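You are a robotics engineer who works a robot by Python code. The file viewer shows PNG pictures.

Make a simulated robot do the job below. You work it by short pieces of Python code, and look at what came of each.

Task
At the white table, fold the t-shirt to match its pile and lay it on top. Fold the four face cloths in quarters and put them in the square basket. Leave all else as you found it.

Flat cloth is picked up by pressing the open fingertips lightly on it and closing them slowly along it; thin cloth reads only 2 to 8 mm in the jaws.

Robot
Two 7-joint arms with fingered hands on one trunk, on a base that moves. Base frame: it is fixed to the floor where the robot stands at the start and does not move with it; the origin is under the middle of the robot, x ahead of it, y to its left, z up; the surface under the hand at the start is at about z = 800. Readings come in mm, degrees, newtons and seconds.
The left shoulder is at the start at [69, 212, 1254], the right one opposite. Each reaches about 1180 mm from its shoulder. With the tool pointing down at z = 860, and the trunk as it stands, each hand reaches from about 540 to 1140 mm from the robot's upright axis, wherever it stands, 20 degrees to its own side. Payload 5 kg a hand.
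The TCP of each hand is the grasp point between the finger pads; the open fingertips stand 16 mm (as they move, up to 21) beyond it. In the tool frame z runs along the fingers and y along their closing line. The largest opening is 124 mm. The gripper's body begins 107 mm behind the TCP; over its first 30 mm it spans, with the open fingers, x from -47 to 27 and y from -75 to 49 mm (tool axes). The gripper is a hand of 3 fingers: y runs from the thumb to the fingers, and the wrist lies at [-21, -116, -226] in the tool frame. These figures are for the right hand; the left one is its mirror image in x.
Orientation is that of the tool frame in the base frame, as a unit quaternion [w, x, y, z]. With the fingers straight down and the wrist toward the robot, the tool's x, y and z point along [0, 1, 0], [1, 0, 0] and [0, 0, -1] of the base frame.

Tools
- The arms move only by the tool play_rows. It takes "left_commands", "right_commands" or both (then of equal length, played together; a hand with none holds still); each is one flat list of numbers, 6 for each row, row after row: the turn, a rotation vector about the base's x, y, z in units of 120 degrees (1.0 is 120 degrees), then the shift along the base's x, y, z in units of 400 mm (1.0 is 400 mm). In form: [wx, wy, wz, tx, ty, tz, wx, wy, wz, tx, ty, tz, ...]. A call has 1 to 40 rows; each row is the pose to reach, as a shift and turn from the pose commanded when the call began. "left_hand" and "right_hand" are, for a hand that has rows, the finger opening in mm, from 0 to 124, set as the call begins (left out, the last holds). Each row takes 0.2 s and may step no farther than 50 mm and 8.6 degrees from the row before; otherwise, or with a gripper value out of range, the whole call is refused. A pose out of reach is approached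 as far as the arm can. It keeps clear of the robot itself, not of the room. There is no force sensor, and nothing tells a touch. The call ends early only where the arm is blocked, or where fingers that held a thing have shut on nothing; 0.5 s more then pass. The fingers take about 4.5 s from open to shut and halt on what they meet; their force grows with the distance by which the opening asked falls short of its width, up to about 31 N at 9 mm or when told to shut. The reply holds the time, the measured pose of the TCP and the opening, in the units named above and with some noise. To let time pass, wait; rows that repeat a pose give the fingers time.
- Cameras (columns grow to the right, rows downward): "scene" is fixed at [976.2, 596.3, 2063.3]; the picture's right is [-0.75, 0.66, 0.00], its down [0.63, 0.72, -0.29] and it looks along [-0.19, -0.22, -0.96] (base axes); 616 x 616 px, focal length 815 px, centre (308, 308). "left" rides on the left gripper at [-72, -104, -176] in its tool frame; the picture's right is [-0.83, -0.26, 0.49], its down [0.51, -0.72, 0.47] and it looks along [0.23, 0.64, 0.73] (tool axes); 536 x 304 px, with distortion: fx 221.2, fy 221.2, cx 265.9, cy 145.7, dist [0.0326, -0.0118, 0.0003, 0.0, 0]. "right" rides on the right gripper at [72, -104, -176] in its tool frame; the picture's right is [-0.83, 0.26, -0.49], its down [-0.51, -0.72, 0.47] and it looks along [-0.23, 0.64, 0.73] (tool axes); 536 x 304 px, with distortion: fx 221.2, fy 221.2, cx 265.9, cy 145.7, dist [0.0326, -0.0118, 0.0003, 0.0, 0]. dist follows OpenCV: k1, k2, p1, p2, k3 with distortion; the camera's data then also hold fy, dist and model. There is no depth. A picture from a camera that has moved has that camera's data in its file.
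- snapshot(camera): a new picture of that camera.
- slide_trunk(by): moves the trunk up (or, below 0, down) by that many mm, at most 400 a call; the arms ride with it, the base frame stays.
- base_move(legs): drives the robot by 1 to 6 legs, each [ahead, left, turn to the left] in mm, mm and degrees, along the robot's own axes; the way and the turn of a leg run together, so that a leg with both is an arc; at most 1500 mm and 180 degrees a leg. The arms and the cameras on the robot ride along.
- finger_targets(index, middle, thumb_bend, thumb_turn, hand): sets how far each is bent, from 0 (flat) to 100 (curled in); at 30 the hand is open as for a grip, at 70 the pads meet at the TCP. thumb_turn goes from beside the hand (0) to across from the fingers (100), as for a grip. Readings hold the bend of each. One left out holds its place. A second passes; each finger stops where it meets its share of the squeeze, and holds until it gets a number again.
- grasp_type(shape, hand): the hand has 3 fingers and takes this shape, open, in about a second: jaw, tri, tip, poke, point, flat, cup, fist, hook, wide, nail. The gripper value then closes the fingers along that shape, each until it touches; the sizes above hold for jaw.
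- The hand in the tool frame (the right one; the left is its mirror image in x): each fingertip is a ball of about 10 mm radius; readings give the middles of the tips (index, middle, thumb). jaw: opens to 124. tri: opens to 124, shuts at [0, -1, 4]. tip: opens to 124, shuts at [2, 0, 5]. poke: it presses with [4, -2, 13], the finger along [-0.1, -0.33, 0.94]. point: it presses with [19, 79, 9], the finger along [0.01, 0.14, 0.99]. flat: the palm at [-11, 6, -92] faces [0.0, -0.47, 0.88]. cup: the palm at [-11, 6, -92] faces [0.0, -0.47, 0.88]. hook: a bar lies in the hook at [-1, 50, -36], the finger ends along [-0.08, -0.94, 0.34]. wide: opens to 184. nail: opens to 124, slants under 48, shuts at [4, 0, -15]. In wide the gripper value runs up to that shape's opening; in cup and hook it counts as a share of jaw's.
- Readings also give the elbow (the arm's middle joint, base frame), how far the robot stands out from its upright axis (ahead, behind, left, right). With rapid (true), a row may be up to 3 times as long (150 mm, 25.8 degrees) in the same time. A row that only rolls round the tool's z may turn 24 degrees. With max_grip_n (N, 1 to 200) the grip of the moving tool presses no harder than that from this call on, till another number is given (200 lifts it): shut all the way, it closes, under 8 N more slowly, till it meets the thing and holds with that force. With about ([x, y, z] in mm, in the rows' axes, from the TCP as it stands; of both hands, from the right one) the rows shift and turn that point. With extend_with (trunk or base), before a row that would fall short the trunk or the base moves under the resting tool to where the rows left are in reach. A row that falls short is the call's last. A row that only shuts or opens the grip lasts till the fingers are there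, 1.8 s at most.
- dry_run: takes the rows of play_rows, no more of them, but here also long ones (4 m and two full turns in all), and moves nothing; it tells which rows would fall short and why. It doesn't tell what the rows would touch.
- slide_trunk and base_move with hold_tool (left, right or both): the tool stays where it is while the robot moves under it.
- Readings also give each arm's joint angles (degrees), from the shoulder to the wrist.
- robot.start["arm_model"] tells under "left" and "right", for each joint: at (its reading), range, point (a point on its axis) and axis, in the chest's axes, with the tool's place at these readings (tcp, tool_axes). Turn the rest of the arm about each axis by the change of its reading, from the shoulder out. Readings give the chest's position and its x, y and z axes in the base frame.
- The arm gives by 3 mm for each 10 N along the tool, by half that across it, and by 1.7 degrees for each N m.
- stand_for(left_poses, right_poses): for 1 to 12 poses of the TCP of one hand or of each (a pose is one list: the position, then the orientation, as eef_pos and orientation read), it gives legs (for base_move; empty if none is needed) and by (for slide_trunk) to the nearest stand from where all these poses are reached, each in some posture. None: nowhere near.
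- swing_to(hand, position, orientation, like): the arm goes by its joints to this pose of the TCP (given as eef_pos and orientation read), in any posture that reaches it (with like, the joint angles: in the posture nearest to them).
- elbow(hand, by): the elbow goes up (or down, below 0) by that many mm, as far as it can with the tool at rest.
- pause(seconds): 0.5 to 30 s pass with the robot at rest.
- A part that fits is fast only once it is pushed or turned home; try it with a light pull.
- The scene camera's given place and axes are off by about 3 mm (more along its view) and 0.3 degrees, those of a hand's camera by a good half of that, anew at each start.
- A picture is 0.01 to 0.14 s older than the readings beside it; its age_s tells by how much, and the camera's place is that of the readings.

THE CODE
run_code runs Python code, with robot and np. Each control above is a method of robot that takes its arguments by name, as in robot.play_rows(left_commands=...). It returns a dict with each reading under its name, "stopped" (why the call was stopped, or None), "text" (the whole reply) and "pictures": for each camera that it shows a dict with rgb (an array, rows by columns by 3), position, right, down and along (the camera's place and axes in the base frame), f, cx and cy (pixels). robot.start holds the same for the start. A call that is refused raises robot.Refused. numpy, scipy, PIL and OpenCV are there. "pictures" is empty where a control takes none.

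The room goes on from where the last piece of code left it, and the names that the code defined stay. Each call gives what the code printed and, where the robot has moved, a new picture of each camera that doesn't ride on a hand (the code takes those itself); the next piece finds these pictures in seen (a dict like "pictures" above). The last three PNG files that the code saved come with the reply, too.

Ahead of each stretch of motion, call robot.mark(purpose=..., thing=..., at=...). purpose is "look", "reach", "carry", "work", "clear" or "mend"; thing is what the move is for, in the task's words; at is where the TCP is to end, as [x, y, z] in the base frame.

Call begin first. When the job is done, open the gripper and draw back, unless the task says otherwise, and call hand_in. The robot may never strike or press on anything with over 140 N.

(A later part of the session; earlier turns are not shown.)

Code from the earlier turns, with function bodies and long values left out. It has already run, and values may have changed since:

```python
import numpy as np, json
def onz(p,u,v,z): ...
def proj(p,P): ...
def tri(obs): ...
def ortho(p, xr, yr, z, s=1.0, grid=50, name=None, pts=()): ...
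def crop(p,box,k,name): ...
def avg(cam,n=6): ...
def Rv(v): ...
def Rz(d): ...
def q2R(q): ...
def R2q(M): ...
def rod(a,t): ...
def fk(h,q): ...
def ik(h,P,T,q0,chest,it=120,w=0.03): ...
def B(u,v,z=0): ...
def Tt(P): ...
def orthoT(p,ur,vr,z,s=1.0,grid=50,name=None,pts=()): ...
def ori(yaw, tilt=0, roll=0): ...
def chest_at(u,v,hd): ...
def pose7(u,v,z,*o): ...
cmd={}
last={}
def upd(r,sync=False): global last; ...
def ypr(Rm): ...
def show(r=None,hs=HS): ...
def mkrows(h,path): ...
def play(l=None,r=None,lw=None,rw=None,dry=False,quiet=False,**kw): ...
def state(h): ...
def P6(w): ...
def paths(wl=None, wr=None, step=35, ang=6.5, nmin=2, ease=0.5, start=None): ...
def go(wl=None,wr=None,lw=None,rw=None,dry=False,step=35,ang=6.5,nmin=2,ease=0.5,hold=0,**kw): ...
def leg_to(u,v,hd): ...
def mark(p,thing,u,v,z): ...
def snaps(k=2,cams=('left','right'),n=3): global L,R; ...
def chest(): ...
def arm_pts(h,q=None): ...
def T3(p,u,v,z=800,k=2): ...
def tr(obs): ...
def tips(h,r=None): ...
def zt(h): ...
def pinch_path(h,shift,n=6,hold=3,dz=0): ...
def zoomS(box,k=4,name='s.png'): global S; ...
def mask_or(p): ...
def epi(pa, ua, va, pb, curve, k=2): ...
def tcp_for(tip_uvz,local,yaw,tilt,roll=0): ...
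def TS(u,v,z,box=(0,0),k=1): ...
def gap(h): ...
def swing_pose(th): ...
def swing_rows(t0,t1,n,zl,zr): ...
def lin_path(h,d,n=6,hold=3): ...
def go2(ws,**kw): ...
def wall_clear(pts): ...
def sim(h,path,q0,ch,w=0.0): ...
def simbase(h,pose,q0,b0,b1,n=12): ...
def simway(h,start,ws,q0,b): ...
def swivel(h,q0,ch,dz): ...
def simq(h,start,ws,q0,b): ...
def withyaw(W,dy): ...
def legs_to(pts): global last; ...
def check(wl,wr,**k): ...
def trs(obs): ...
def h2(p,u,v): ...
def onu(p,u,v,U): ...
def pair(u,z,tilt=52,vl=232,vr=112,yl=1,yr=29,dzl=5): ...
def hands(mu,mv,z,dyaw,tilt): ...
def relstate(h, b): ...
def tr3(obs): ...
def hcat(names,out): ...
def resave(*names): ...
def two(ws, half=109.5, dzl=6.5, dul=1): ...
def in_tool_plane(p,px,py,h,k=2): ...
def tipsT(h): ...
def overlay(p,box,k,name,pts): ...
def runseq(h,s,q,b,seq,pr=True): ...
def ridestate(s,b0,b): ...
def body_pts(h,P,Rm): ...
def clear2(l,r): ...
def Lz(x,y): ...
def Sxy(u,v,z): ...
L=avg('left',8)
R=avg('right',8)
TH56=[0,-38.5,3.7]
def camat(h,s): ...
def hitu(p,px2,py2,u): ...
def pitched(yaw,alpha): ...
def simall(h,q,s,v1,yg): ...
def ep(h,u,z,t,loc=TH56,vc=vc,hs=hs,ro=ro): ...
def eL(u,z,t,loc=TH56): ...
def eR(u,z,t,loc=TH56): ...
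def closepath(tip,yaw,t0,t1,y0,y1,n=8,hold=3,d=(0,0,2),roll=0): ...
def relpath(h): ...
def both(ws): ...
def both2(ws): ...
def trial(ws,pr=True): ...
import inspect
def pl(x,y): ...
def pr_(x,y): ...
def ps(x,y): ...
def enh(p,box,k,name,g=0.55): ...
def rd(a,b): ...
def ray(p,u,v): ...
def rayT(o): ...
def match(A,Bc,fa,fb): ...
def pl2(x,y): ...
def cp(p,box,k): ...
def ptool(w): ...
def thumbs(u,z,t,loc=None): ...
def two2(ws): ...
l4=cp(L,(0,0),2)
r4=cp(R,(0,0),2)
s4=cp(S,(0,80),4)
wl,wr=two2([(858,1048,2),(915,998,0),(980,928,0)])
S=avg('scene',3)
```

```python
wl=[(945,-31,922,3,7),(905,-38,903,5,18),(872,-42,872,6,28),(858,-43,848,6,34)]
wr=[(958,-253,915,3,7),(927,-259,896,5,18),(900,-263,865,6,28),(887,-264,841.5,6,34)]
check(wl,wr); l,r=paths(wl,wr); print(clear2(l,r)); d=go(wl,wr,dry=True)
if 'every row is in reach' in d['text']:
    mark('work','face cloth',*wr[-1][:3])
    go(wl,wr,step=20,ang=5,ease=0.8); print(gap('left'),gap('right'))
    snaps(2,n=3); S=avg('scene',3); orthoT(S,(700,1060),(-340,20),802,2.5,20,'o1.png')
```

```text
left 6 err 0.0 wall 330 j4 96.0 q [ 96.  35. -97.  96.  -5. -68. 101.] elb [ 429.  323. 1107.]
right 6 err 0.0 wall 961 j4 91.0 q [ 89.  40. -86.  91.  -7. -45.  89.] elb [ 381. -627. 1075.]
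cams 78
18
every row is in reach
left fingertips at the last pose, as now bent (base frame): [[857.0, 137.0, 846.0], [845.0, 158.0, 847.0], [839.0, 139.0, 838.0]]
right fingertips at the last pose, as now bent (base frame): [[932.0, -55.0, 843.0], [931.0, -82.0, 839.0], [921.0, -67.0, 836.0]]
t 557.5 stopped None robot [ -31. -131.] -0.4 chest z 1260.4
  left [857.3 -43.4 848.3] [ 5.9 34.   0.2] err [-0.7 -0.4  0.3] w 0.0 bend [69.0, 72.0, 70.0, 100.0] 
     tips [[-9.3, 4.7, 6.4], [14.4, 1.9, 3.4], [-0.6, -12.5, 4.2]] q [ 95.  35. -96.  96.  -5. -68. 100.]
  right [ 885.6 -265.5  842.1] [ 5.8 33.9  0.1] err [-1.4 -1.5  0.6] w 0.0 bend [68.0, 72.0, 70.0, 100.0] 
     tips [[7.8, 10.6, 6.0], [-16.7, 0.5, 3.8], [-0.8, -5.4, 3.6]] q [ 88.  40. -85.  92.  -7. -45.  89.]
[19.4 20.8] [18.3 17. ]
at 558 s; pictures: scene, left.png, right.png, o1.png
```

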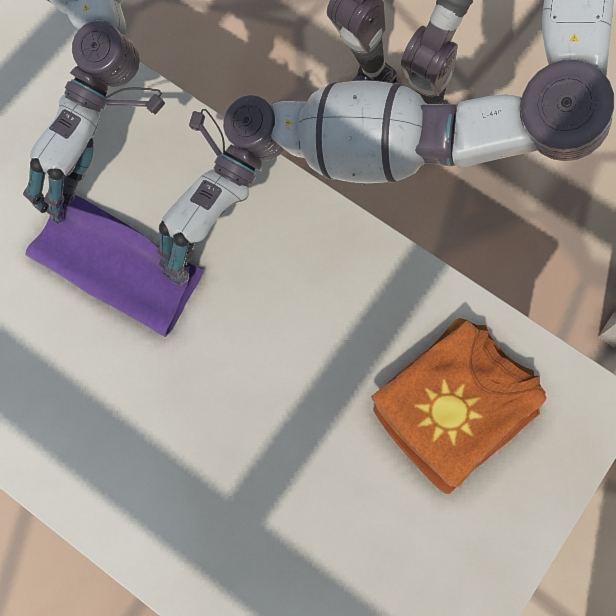

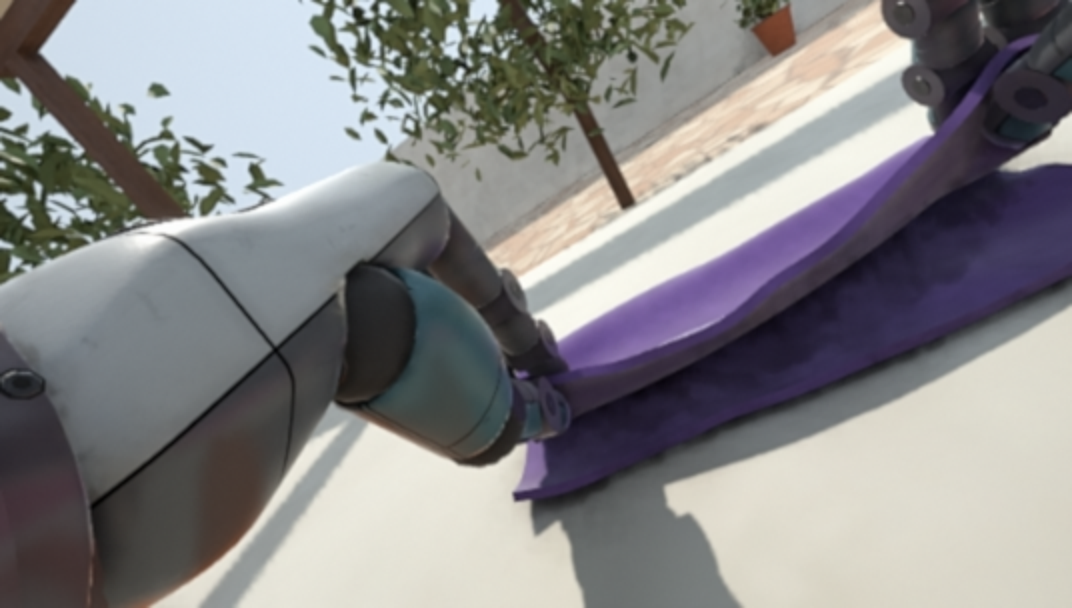

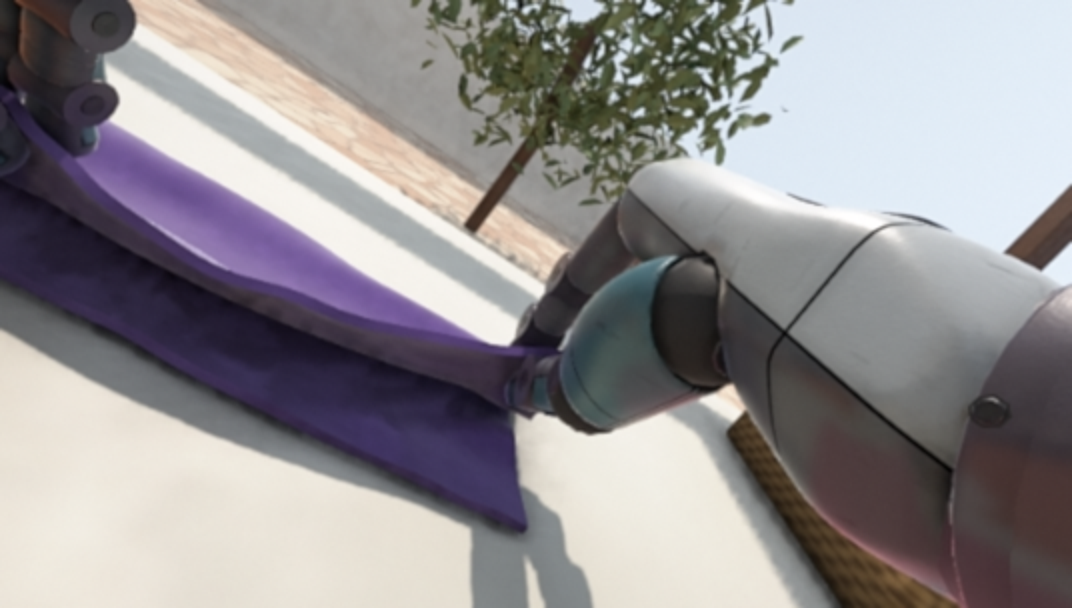

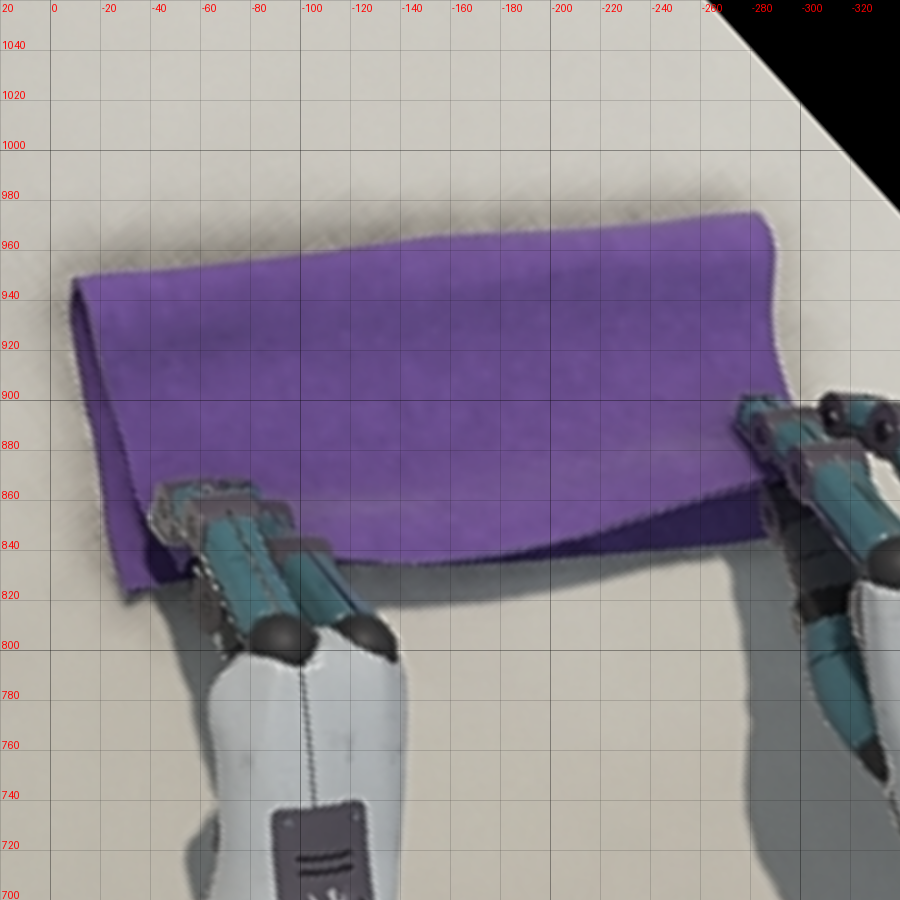

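```python
go([(854,-42.5,841,6,34)],[(879,-264,834.5,6,34)],step=10,ease=1,quiet=True)
mark('clear','face cloth',857,-266,842)
def back(h):
    s=state(h); c,sn=np.cos(np.radians(s[3])),np.sin(np.radians(s[3]))
    return [P6(s+np.r_[-d*c,-d*sn,dz,0,dt,0]) for d,dz,dt in ((0,1,0),(1,3,-1),(4,5,-2),(9,6,-3),(15,7,-4),(20,7,-5),(22,7,-5))]
play(back('left'),back('right'),lw=36,rw=36)
snaps(2,n=3); S=avg('scene',3); orthoT(S,(700,1060),(-340,20),806,2.5,20,'o1.png'); print(tipsT('left').round(),tipsT('right').round())
```

```text
t 560.3 stopped None robot [ -30. -131.] -0.4 chest z 1261.3
  left [832.2 -45.  848.7] [ 5.9 29.1  0. ] err [ 0.1 -0.2  0.7] w 36.3 bend [58.0, 58.0, 58.0, 100.0] 
     tips [[-8.1, 27.6, 5.3], [15.3, 27.8, 5.6], [-0.1, -29.1, 3.8]] q [ 96.  37. -96. 100.   1. -69.  97.]
  right [ 856.3 -268.   841.9] [ 5.9 29.2  0.1] err [-0.8 -1.7  0.4] w 37.4 bend [59.0, 58.0, 58.0, 100.0] 
     tips [[8.0, 28.1, 4.6], [-15.5, 28.3, 5.3], [-0.1, -29.3, 2.9]] q [ 90.  42. -87.  96.   0. -48.  85.]
[[860. -50. 858.]
 [857. -27. 857.]
 [809. -48. 831.]] [[ 882. -257.  852.]
 [ 885. -281.  851.]
 [ 832. -271.  825.]]
at 560 s; pictures: scene, left.png, right.png, o1.png
```

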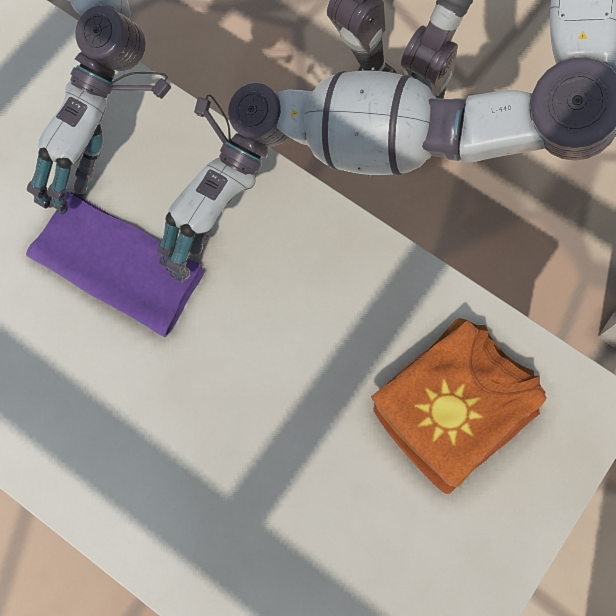

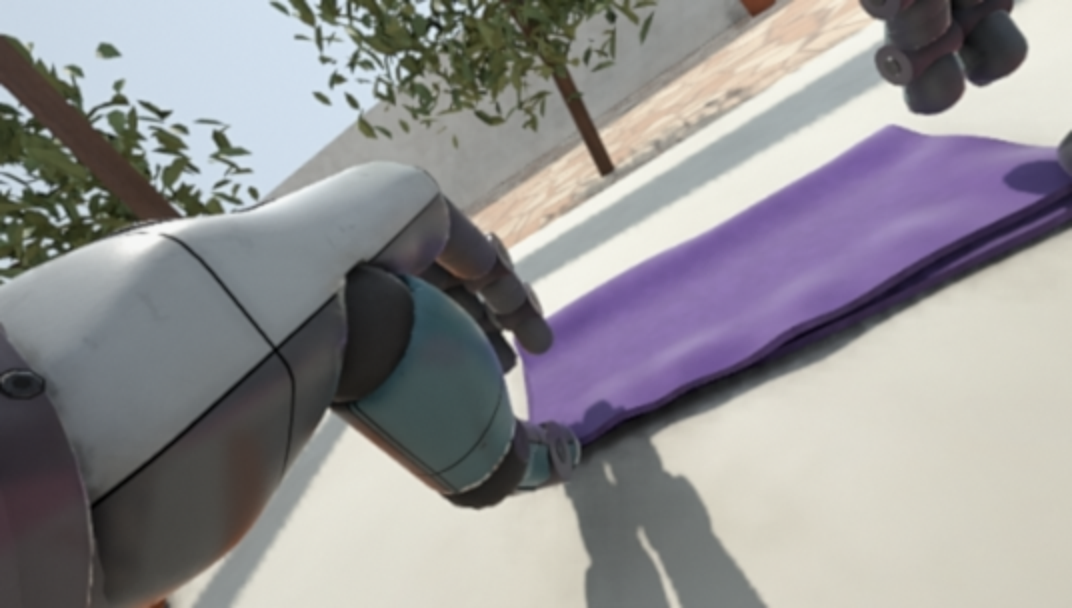

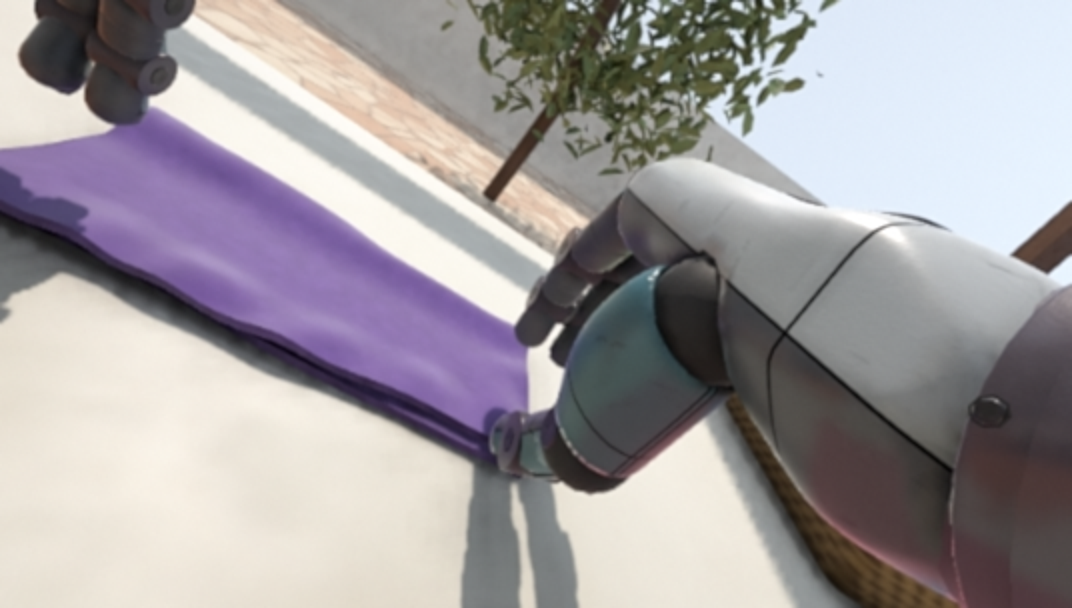

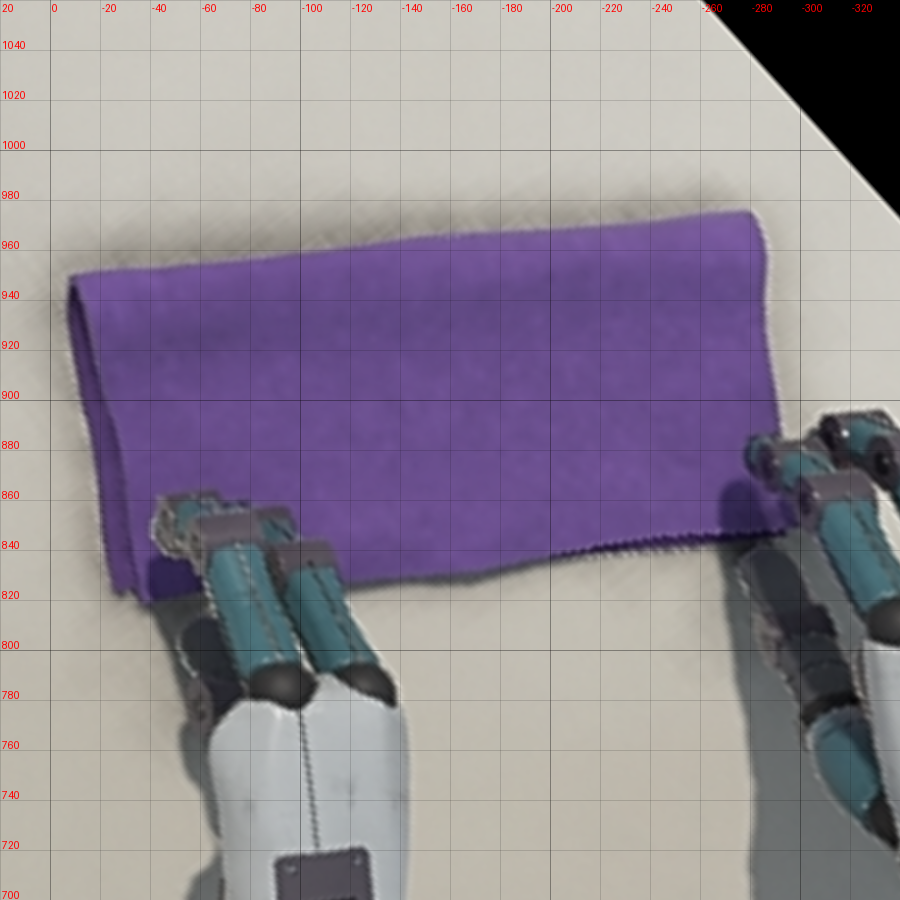

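```python
wl=[(815,-35,872,5,28,-3),(740,10,900,2,26,-14),(660,30,900,0,26,-20)]
wr=[(846,-262,866,12,24,0),(880,-190,872,62,8,0),(896,-150,845,95,1,0),(896,-150,815.5,95,1,0)]
wl.append(wl[-1])
check(wl,wr); l,r=paths(wl,wr); print(clear2(l,r)); d=go(wl,wr,dry=True)
if 'every row is in reach' in d['text']:
    mark('reach','face cloth',*wr[-1][:3])
    go(wl,wr,lw=56,rw=60,step=28,ang=7,ease=0.9,hold=1)
    snaps(2,n=2); S=avg('scene',3); orthoT(S,(700,1060),(-340,20),806,2.5,20,'o1.png'); print(tipsT('right').round(1))
```

```text
left 19 err 0.0 wall 95 j4 126.0 q [ 91.  65. -93. 126.  -3. -46. 106.] elb [ 256.  498. 1154.]
right 19 err 0.0 wall 960 j4 98.0 q [103.   3. -92.  18. 127. -74. -91.] elb [ 503. -341. 1142.]
cams 94
34
every row is in reach
left fingertips at the last pose, as now bent (base frame): [[664.0, 168.0, 911.0], [664.0, 190.0, 904.0], [614.0, 165.0, 884.0]]
right fingertips at the last pose, as now bent (base frame): [[891.0, 71.0, 811.0], [913.0, 78.0, 811.0], [916.0, 19.0, 812.0]]
t 565.6 stopped None robot [ -30. -131.] -0.4 chest z 1261.2
  left [659.7  29.2 900.5] [ -0.1  26.1 -20.1] err [-0.3 -0.8  0.5] w 54.4 bend [52.0, 52.0, 53.0, 100.0] 
     tips [[-7.8, 37.6, 3.9], [15.9, 37.8, 5.5], [-0.6, -39.3, 3.5]] q [ 91.  65. -93. 126.  -4. -46. 106.]
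  right [ 895.3 -151.1  817.8] [94.7  1.1  0.1] err [-0.7 -1.1  2.3] w 59.8 bend [51.0, 51.0, 50.0, 100.0] 
     tips [[8.2, 39.2, 5.2], [-14.7, 39.4, 4.2], [0.0, -40.9, 2.7]] q [103.   4. -90.  20. 126. -74. -90.]
[[ 883.9 -112.6  813.3]
 [ 906.7 -110.5  814.3]
 [ 898.7 -191.8  814.3]]
at 566 s; pictures: scene, left.png, right.png, o1.png
```

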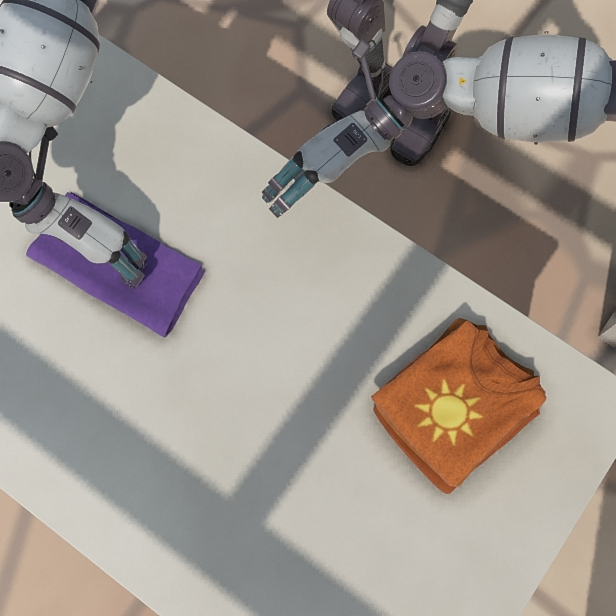

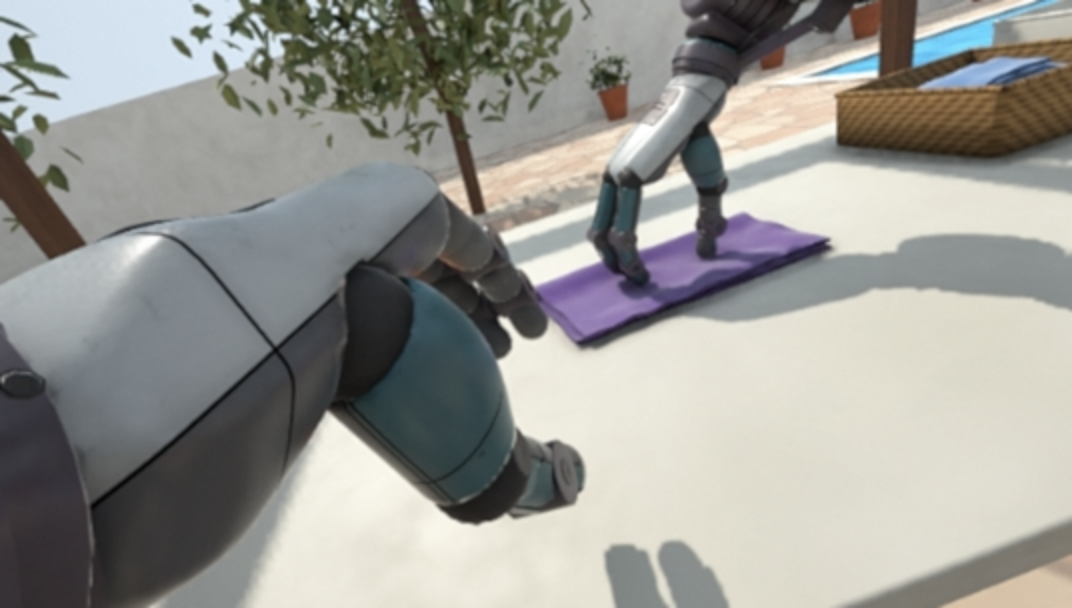

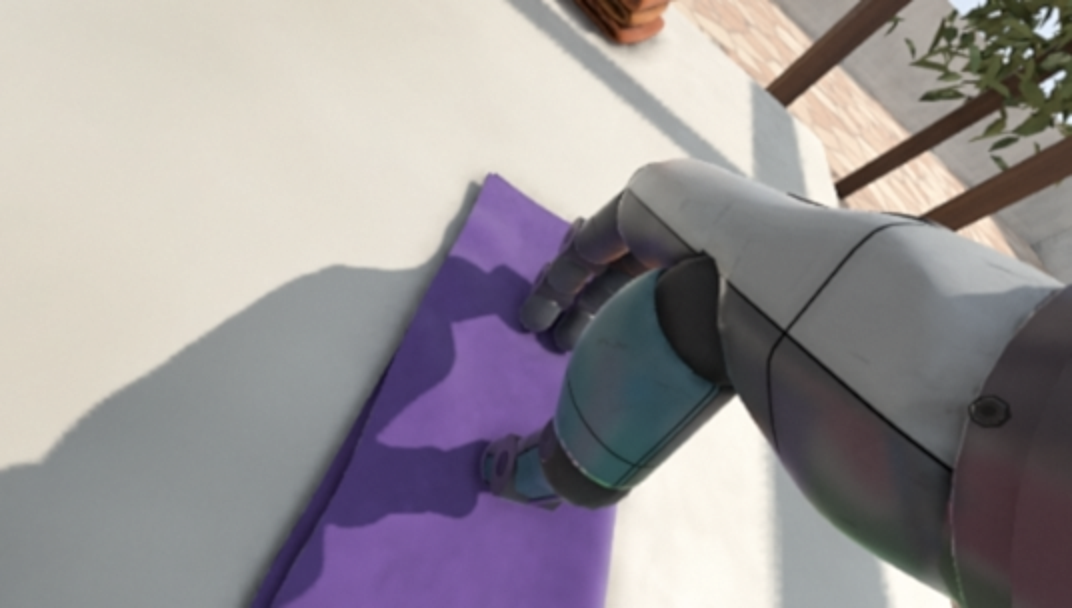

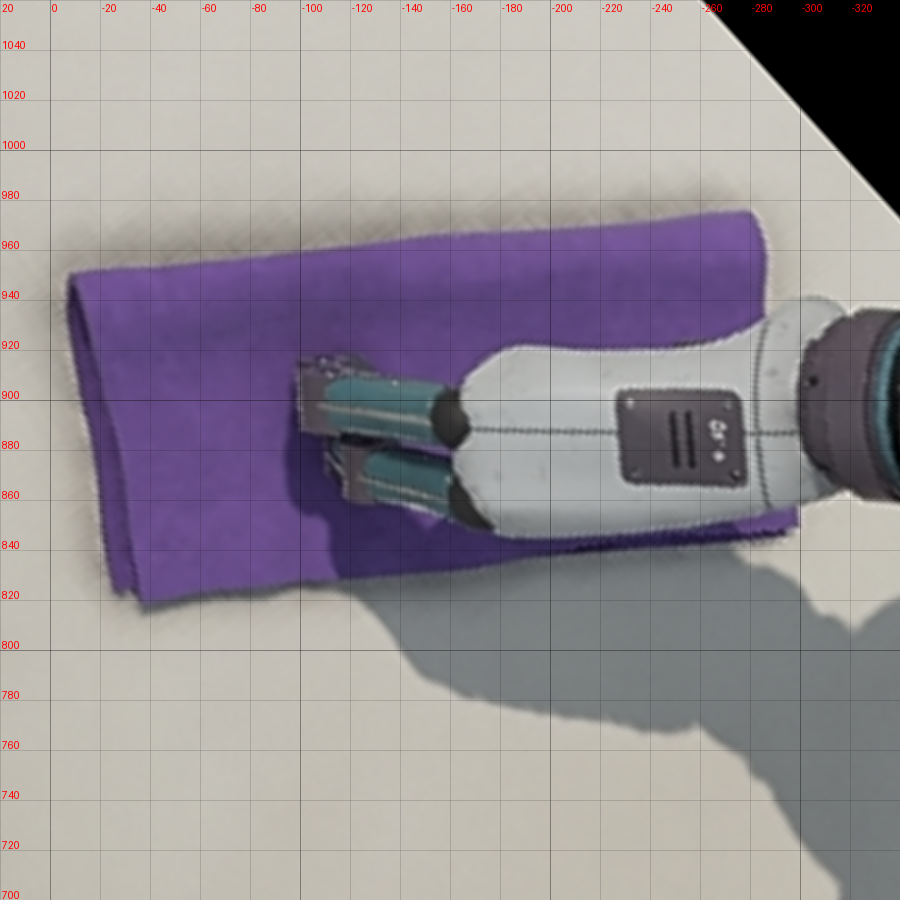

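```python
for ws in ([(840,-146,815.5,62,1),(775,-139,815.5,26,1),(715,-133,815.5,-6,1)],[(820,-146,815.5,75,1),(755,-139,815.5,40,1),(715,-133,815.5,-6,1)]):
    l,r=paths(None,ws,step=20,ang=5)
    res=sim('right',r,last['right_joint angles'],chest()); Qs=np.array([x[0] for x in res])
    print(len(r),round(max(x[1] for x in res),1),Qs[::2].round().astype(int).tolist(),clear2([cmd['left']],r))
    d=go(None,ws,dry=True,step=20,ang=5)
```

```text
21 0.0 [[103, 8, -91, 28, 125, -69, -84], [103, 15, -93, 42, 123, -60, -72], [104, 21, -97, 55, 120, -49, -57], [108, 25, -103, 66, 113, -38, -38], [114, 26, -115, 76, 102, -27, -10], [123, 24, -128, 84, 78, -20, 32], [121, 26, -125, 91, 55, -30, 62], [119, 27, -120, 96, 46, -43, 77], [117, 27, -118, 99, 42, -53, 89], [117, 26, -117, 102, 41, -61, 97], [116, 25, -117, 103, 42, -67, 103]] 38
every row is in reach
right fingertips at the last pose, as now bent (base frame): [[764.0, 36.0, 812.0], [767.0, 13.0, 812.0], [686.0, 19.0, 812.0]]
21 0.0 [[103, 10, -91, 33, 125, -67, -82], [103, 19, -95, 52, 122, -56, -67], [106, 25, -99, 66, 116, -45, -50], [110, 29, -108, 77, 108, -34, -29], [118, 29, -120, 86, 92, -23, 4], [121, 28, -124, 92, 64, -25, 43], [117, 30, -118, 97, 49, -37, 63], [115, 30, -115, 101, 43, -48, 77], [113, 29, -113, 102, 40, -57, 87], [113, 28, -112, 103, 40, -64, 94], [112, 27, -111, 103, 40, -69, 99]] 38
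every row is in reach
right fingertips at the last pose, as now bent (base frame): [[764.0, 36.0, 812.0], [767.0, 13.0, 812.0], [686.0, 19.0, 812.0]]
at 566 s; pictures: scene
```

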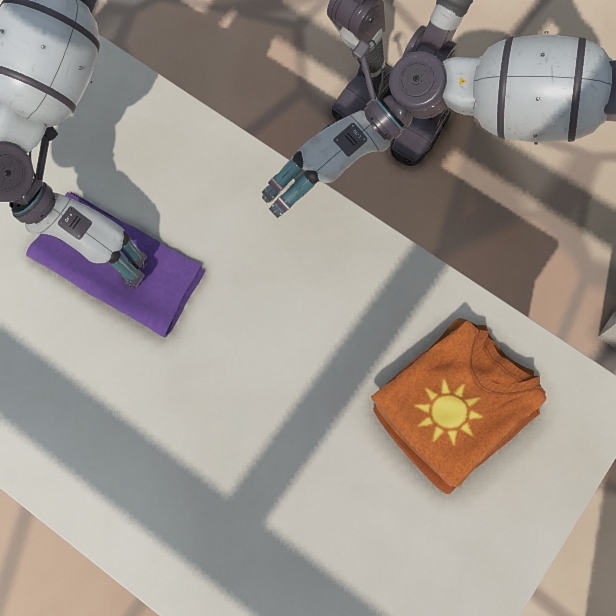

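```python
ws=[(835,-146,815.5,65,1),(770,-139,815.5,29,1),(715,-133,815.5,-4,1)]
mark('work','face cloth',690,-131,815.5)
go(None,ws,step=20,ang=5,ease=0.7)
snaps(2,n=2); S=avg('scene',3); orthoT(S,(520,880),(-320,40),806,2.5,20,'o1.png'); print(tipsT('right').round(1))
```

```text
t 570.2 stopped None robot [ -30. -131.] -0.4 chest z 1260.7
  right [ 714.4 -133.9  817.9] [-4.   1.3  0.5] err [-0.6 -0.9  2.4] w 60.5 bend [51.0, 51.0, 51.0, 100.0] 
     tips [[9.8, 40.0, 5.1], [-15.9, 39.8, 5.3], [-0.1, -41.3, 3.9]] q [ 112.   28. -111.  104.   39.  -68.   98.]
[[ 755.  -126.9  813.8]
 [ 753.1 -152.5  813.3]
 [ 673.2 -131.1  813.1]]
at 570 s; pictures: scene, left.png, right.png, o1.png
```

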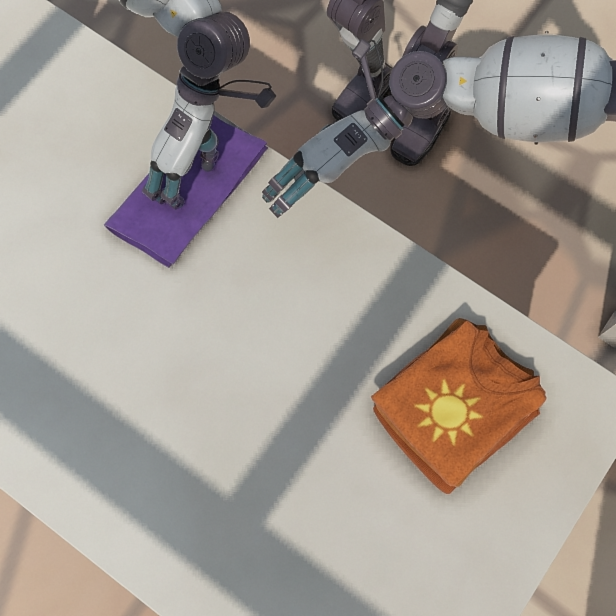

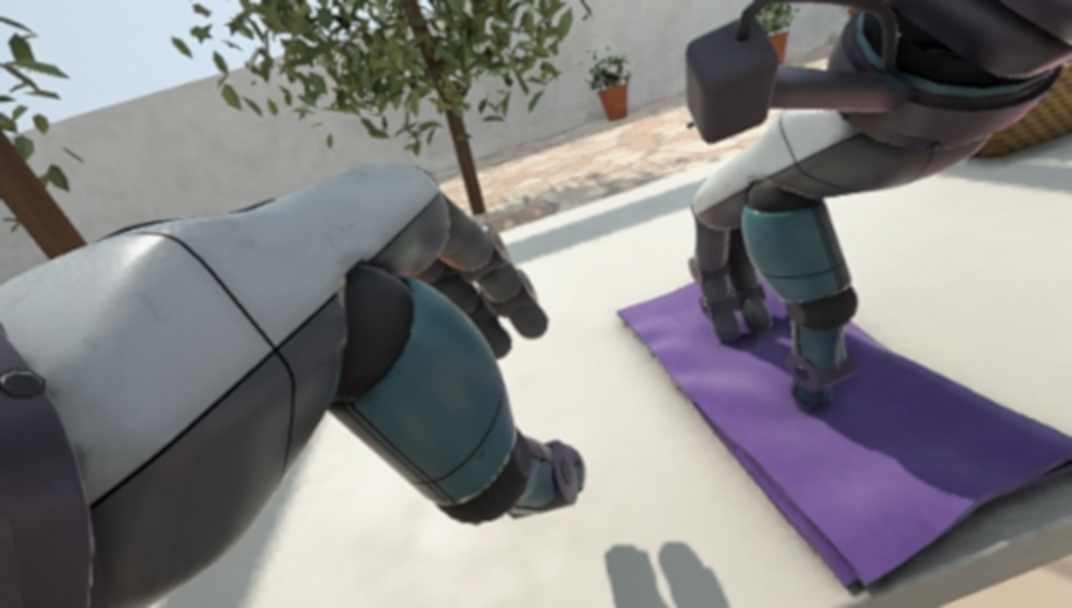

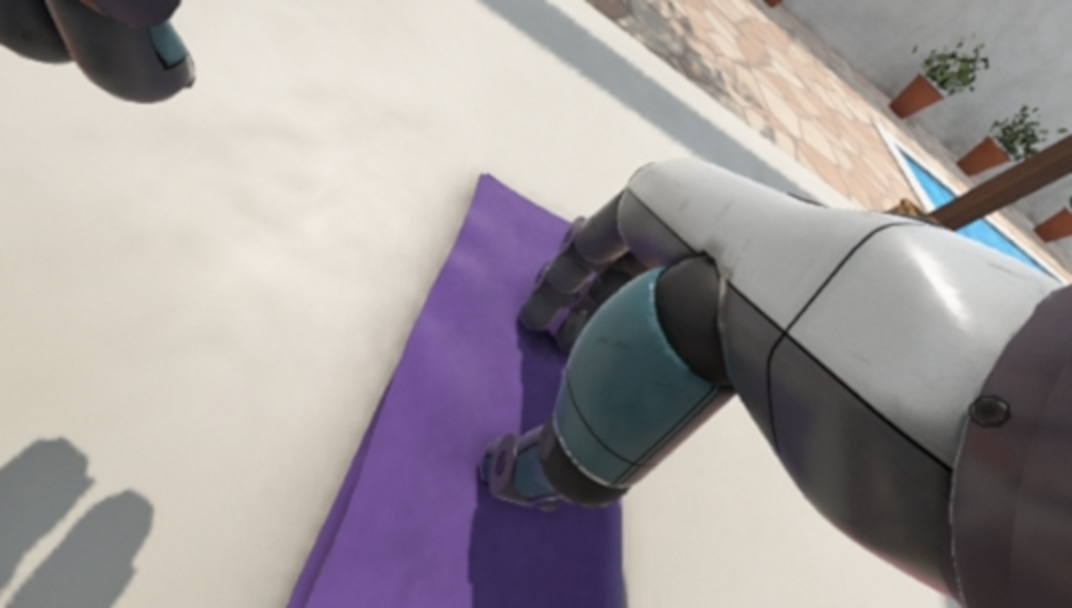

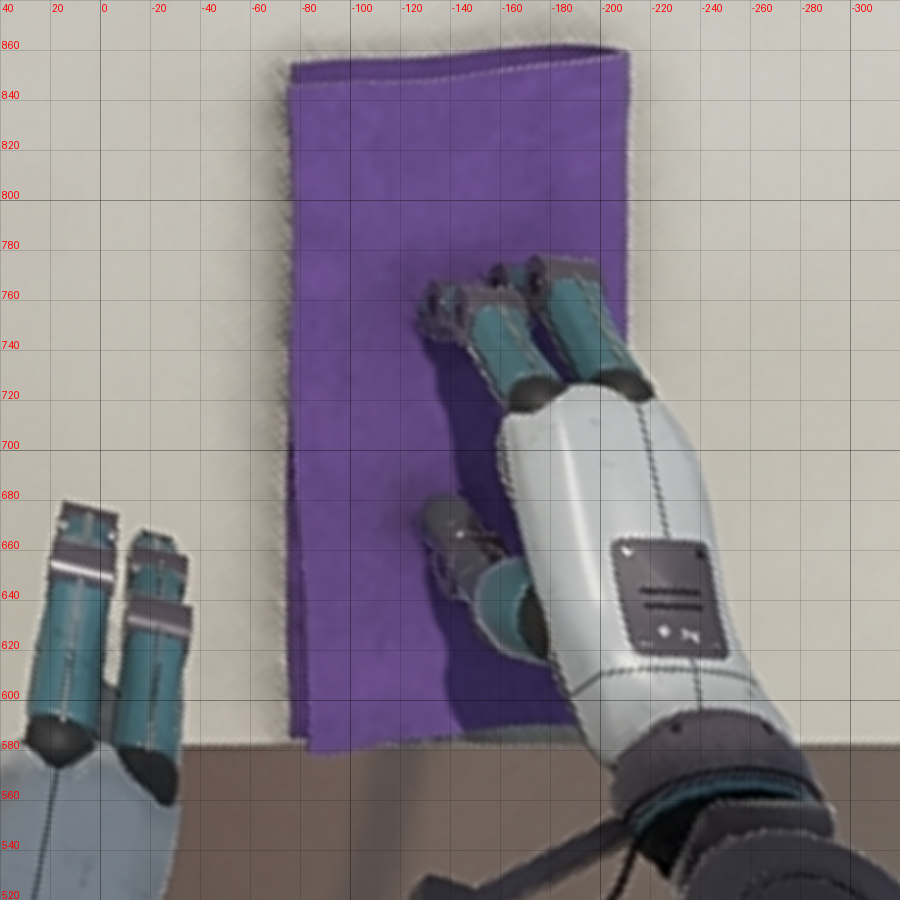

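```python
go(None,[(683,-133,815.5,-5.5,1)],step=14,ease=1,quiet=True)
vl,vr,ro=-99,-180,23
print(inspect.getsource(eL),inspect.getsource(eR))
a,b_=eL(524,776,56,TH56),eR(524,776,56,TH56); print(np.round(a),np.round(b_))
wl=[(645,15,895,0,27,-22),(612,-40,878,0,32,-23),(552,-85,860,0,46,-23),(517,vl,834,0,55,-23),a]
wr=[(680,-138,842,-5,4,3),(615,-170,864,-1,26,17),(548,vr,852,0,46,23),(516,vr,828,0,55,23),b_]
check(wl,wr); l,r=paths(wl,wr); print(clear2(l,r)); d=go(wl,wr,dry=True)
S=avg('scene',3); orthoT(S,(520,880),(-320,40),806,2.5,20,'o1.png')
```

```text
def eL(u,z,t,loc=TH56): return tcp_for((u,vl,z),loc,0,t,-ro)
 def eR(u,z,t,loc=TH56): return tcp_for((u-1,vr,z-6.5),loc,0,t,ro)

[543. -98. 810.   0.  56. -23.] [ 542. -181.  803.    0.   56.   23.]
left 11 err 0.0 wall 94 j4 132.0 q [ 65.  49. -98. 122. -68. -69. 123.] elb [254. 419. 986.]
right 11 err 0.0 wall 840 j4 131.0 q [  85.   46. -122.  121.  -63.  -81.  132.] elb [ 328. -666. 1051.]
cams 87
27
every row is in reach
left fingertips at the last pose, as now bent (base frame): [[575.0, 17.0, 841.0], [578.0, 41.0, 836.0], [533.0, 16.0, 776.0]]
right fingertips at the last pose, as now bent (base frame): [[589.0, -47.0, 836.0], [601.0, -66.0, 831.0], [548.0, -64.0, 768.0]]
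at 571 s; pictures: scene, o1.png
```

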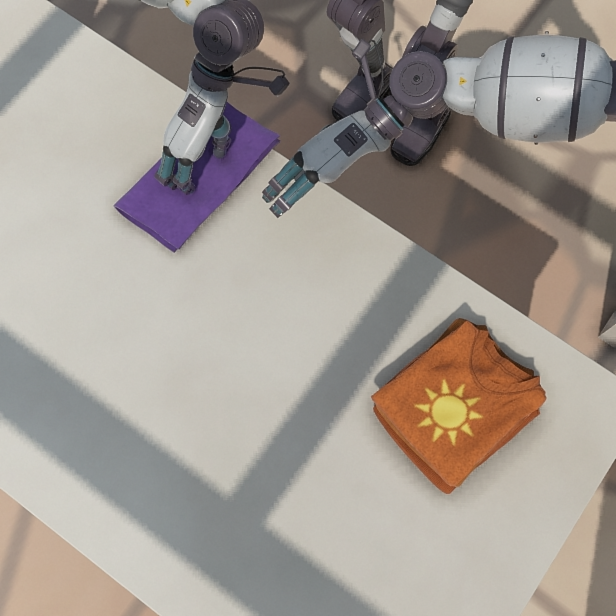

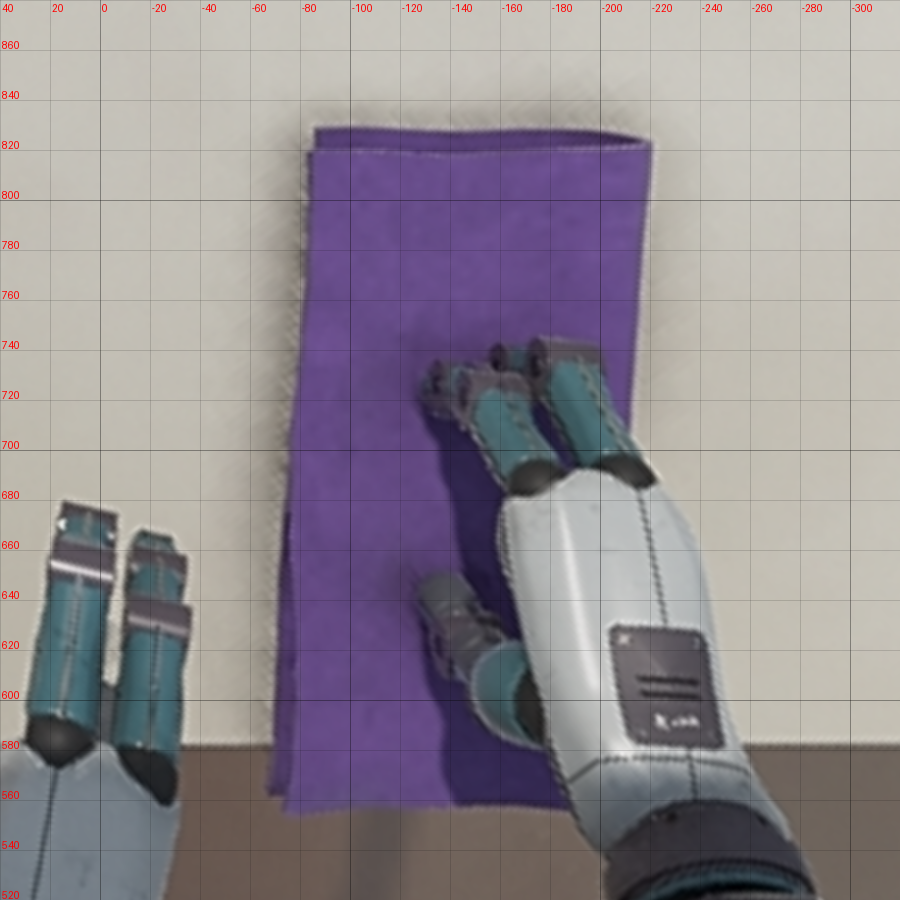

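```python
vl,vr=-92,-173
a,b_=eL(524,776,56,TH56),eR(524,776,56,TH56)
wl=[(645,18,895,0,27,-22),(612,-35,878,0,32,-23),(552,-80,860,0,46,-23),(517,vl,834,0,55,-23),a]
wr=[(680,-137,842,-5,4,3),(615,-165,864,-1,26,17),(548,vr,852,0,46,23),(516,vr,828,0,55,23),b_]
l,r=paths(wl,wr); print(clear2(l,r))
mark('reach','face cloth',*b_[:3])
go(wl,wr,ease=0.9,step=30)
snaps(2,n=3); S=avg('scene',3); orthoT(S,(520,880),(-320,40),806,2.5,20,'o1.png'); print(tipsT('left').round(),tipsT('right').round())
```

```text
27
t 574.5 stopped None robot [ -31. -131.] -0.4 chest z 1260.1
  left [542.3 -91.4 810.4] [ -0.2  55.9 -22.8] err [-0.4 -0.9  0.6] w 54.5 bend [52.0, 52.0, 53.0, 100.0] 
     tips [[-7.8, 37.6, 3.9], [15.9, 37.8, 5.5], [-0.6, -39.3, 3.5]] q [ 66.  50. -98. 122. -68. -69. 124.]
  right [ 540.8 -175.9  803.6] [-0.3 55.9 23.4] err [-0.9 -1.5  0.3] w 60.1 bend [50.0, 51.0, 50.0, 100.0] 
     tips [[8.6, 39.3, 5.4], [-15.4, 38.9, 4.8], [-0.1, -41.3, 3.9]] q [  85.   45. -122.  121.  -63.  -82.  132.]
[[ 564. -100.  841.]
 [ 573.  -79.  835.]
 [ 523.  -93.  776.]] [[ 564. -166.  835.]
 [ 571. -188.  830.]
 [ 521. -174.  767.]]
at 575 s; pictures: scene, left.png, right.png, o1.png
```

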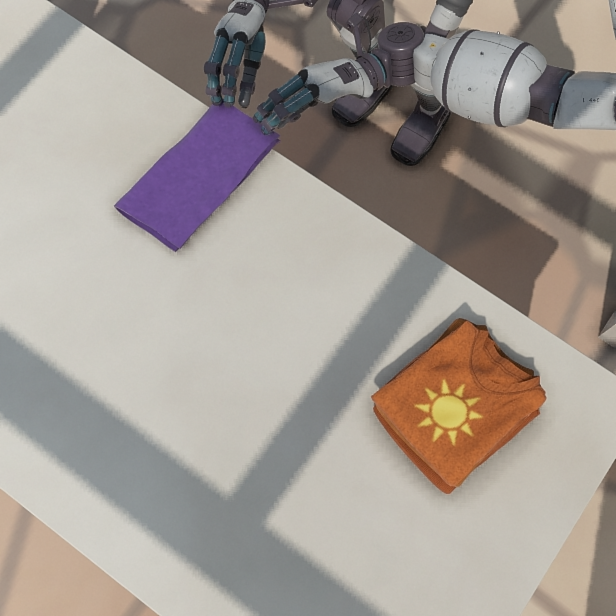

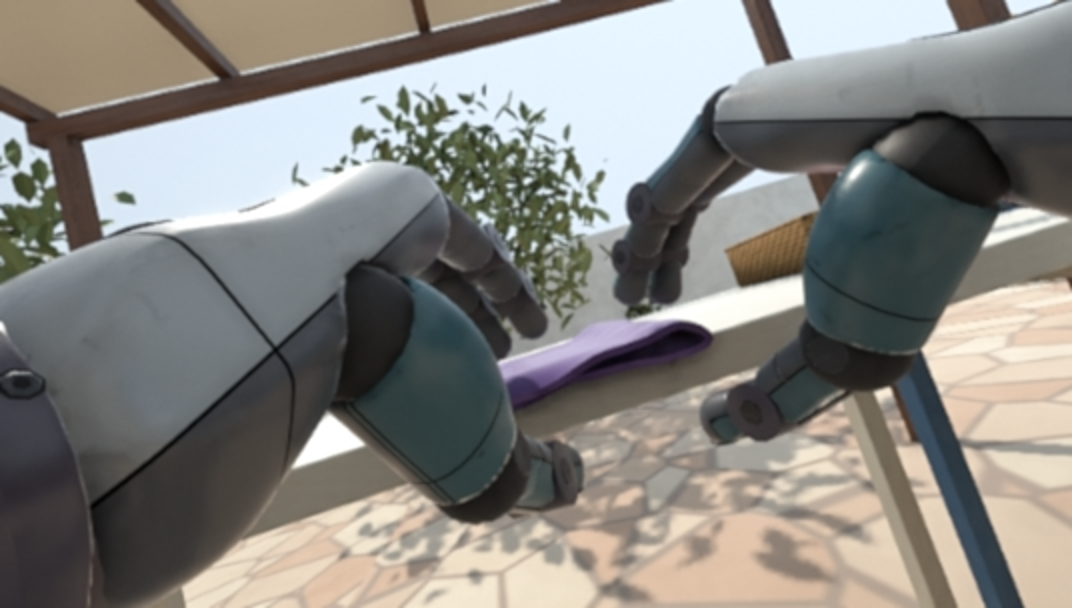

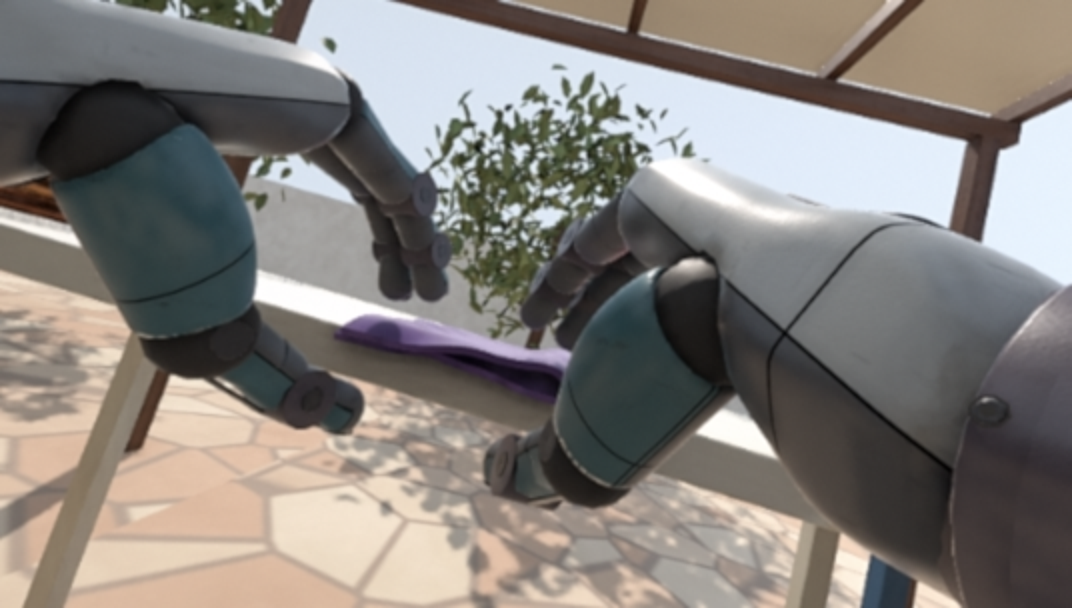

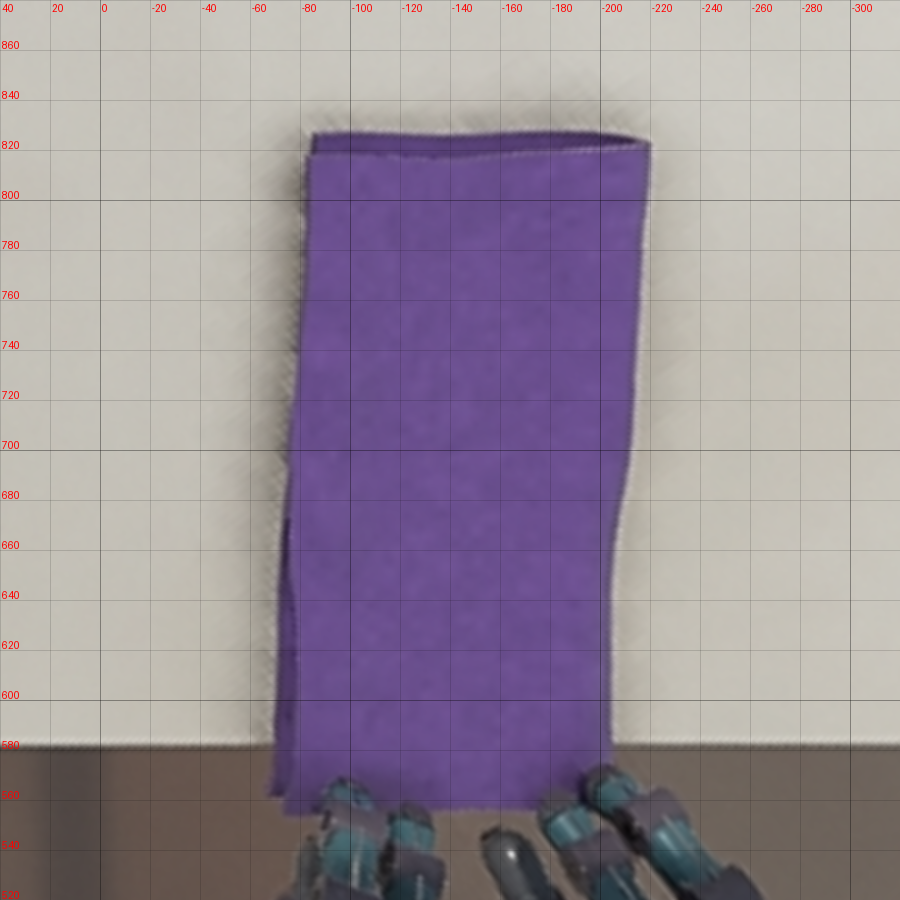

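```python
TH60=[0,-41,3.7]
Ws=[(545,776,56),(563,778,56),(565,799,56),(569,812,57)]
go([eL(*w,TH56) for w in Ws],[eR(*w,TH60) for w in Ws],step=14,ease=0.6,quiet=True)
print(tipsT('left').round(),tipsT('right').round())
snaps(2,n=2); crop(L,(220,130,400,280),4,'a.png'); crop(R,(150,130,330,280),4,'b.png'); hcat(['a.png','b.png'],'c.png')
import os; os.remove('a.png'); os.remove('b.png')
```

```text
[[ 609. -100.  878.]
 [ 618.  -79.  872.]
 [ 569.  -93.  812.]] [[ 609. -166.  874.]
 [ 616. -188.  869.]
 [ 567. -174.  805.]]
at 576 s; pictures: scene, left.png, right.png, c.png
```

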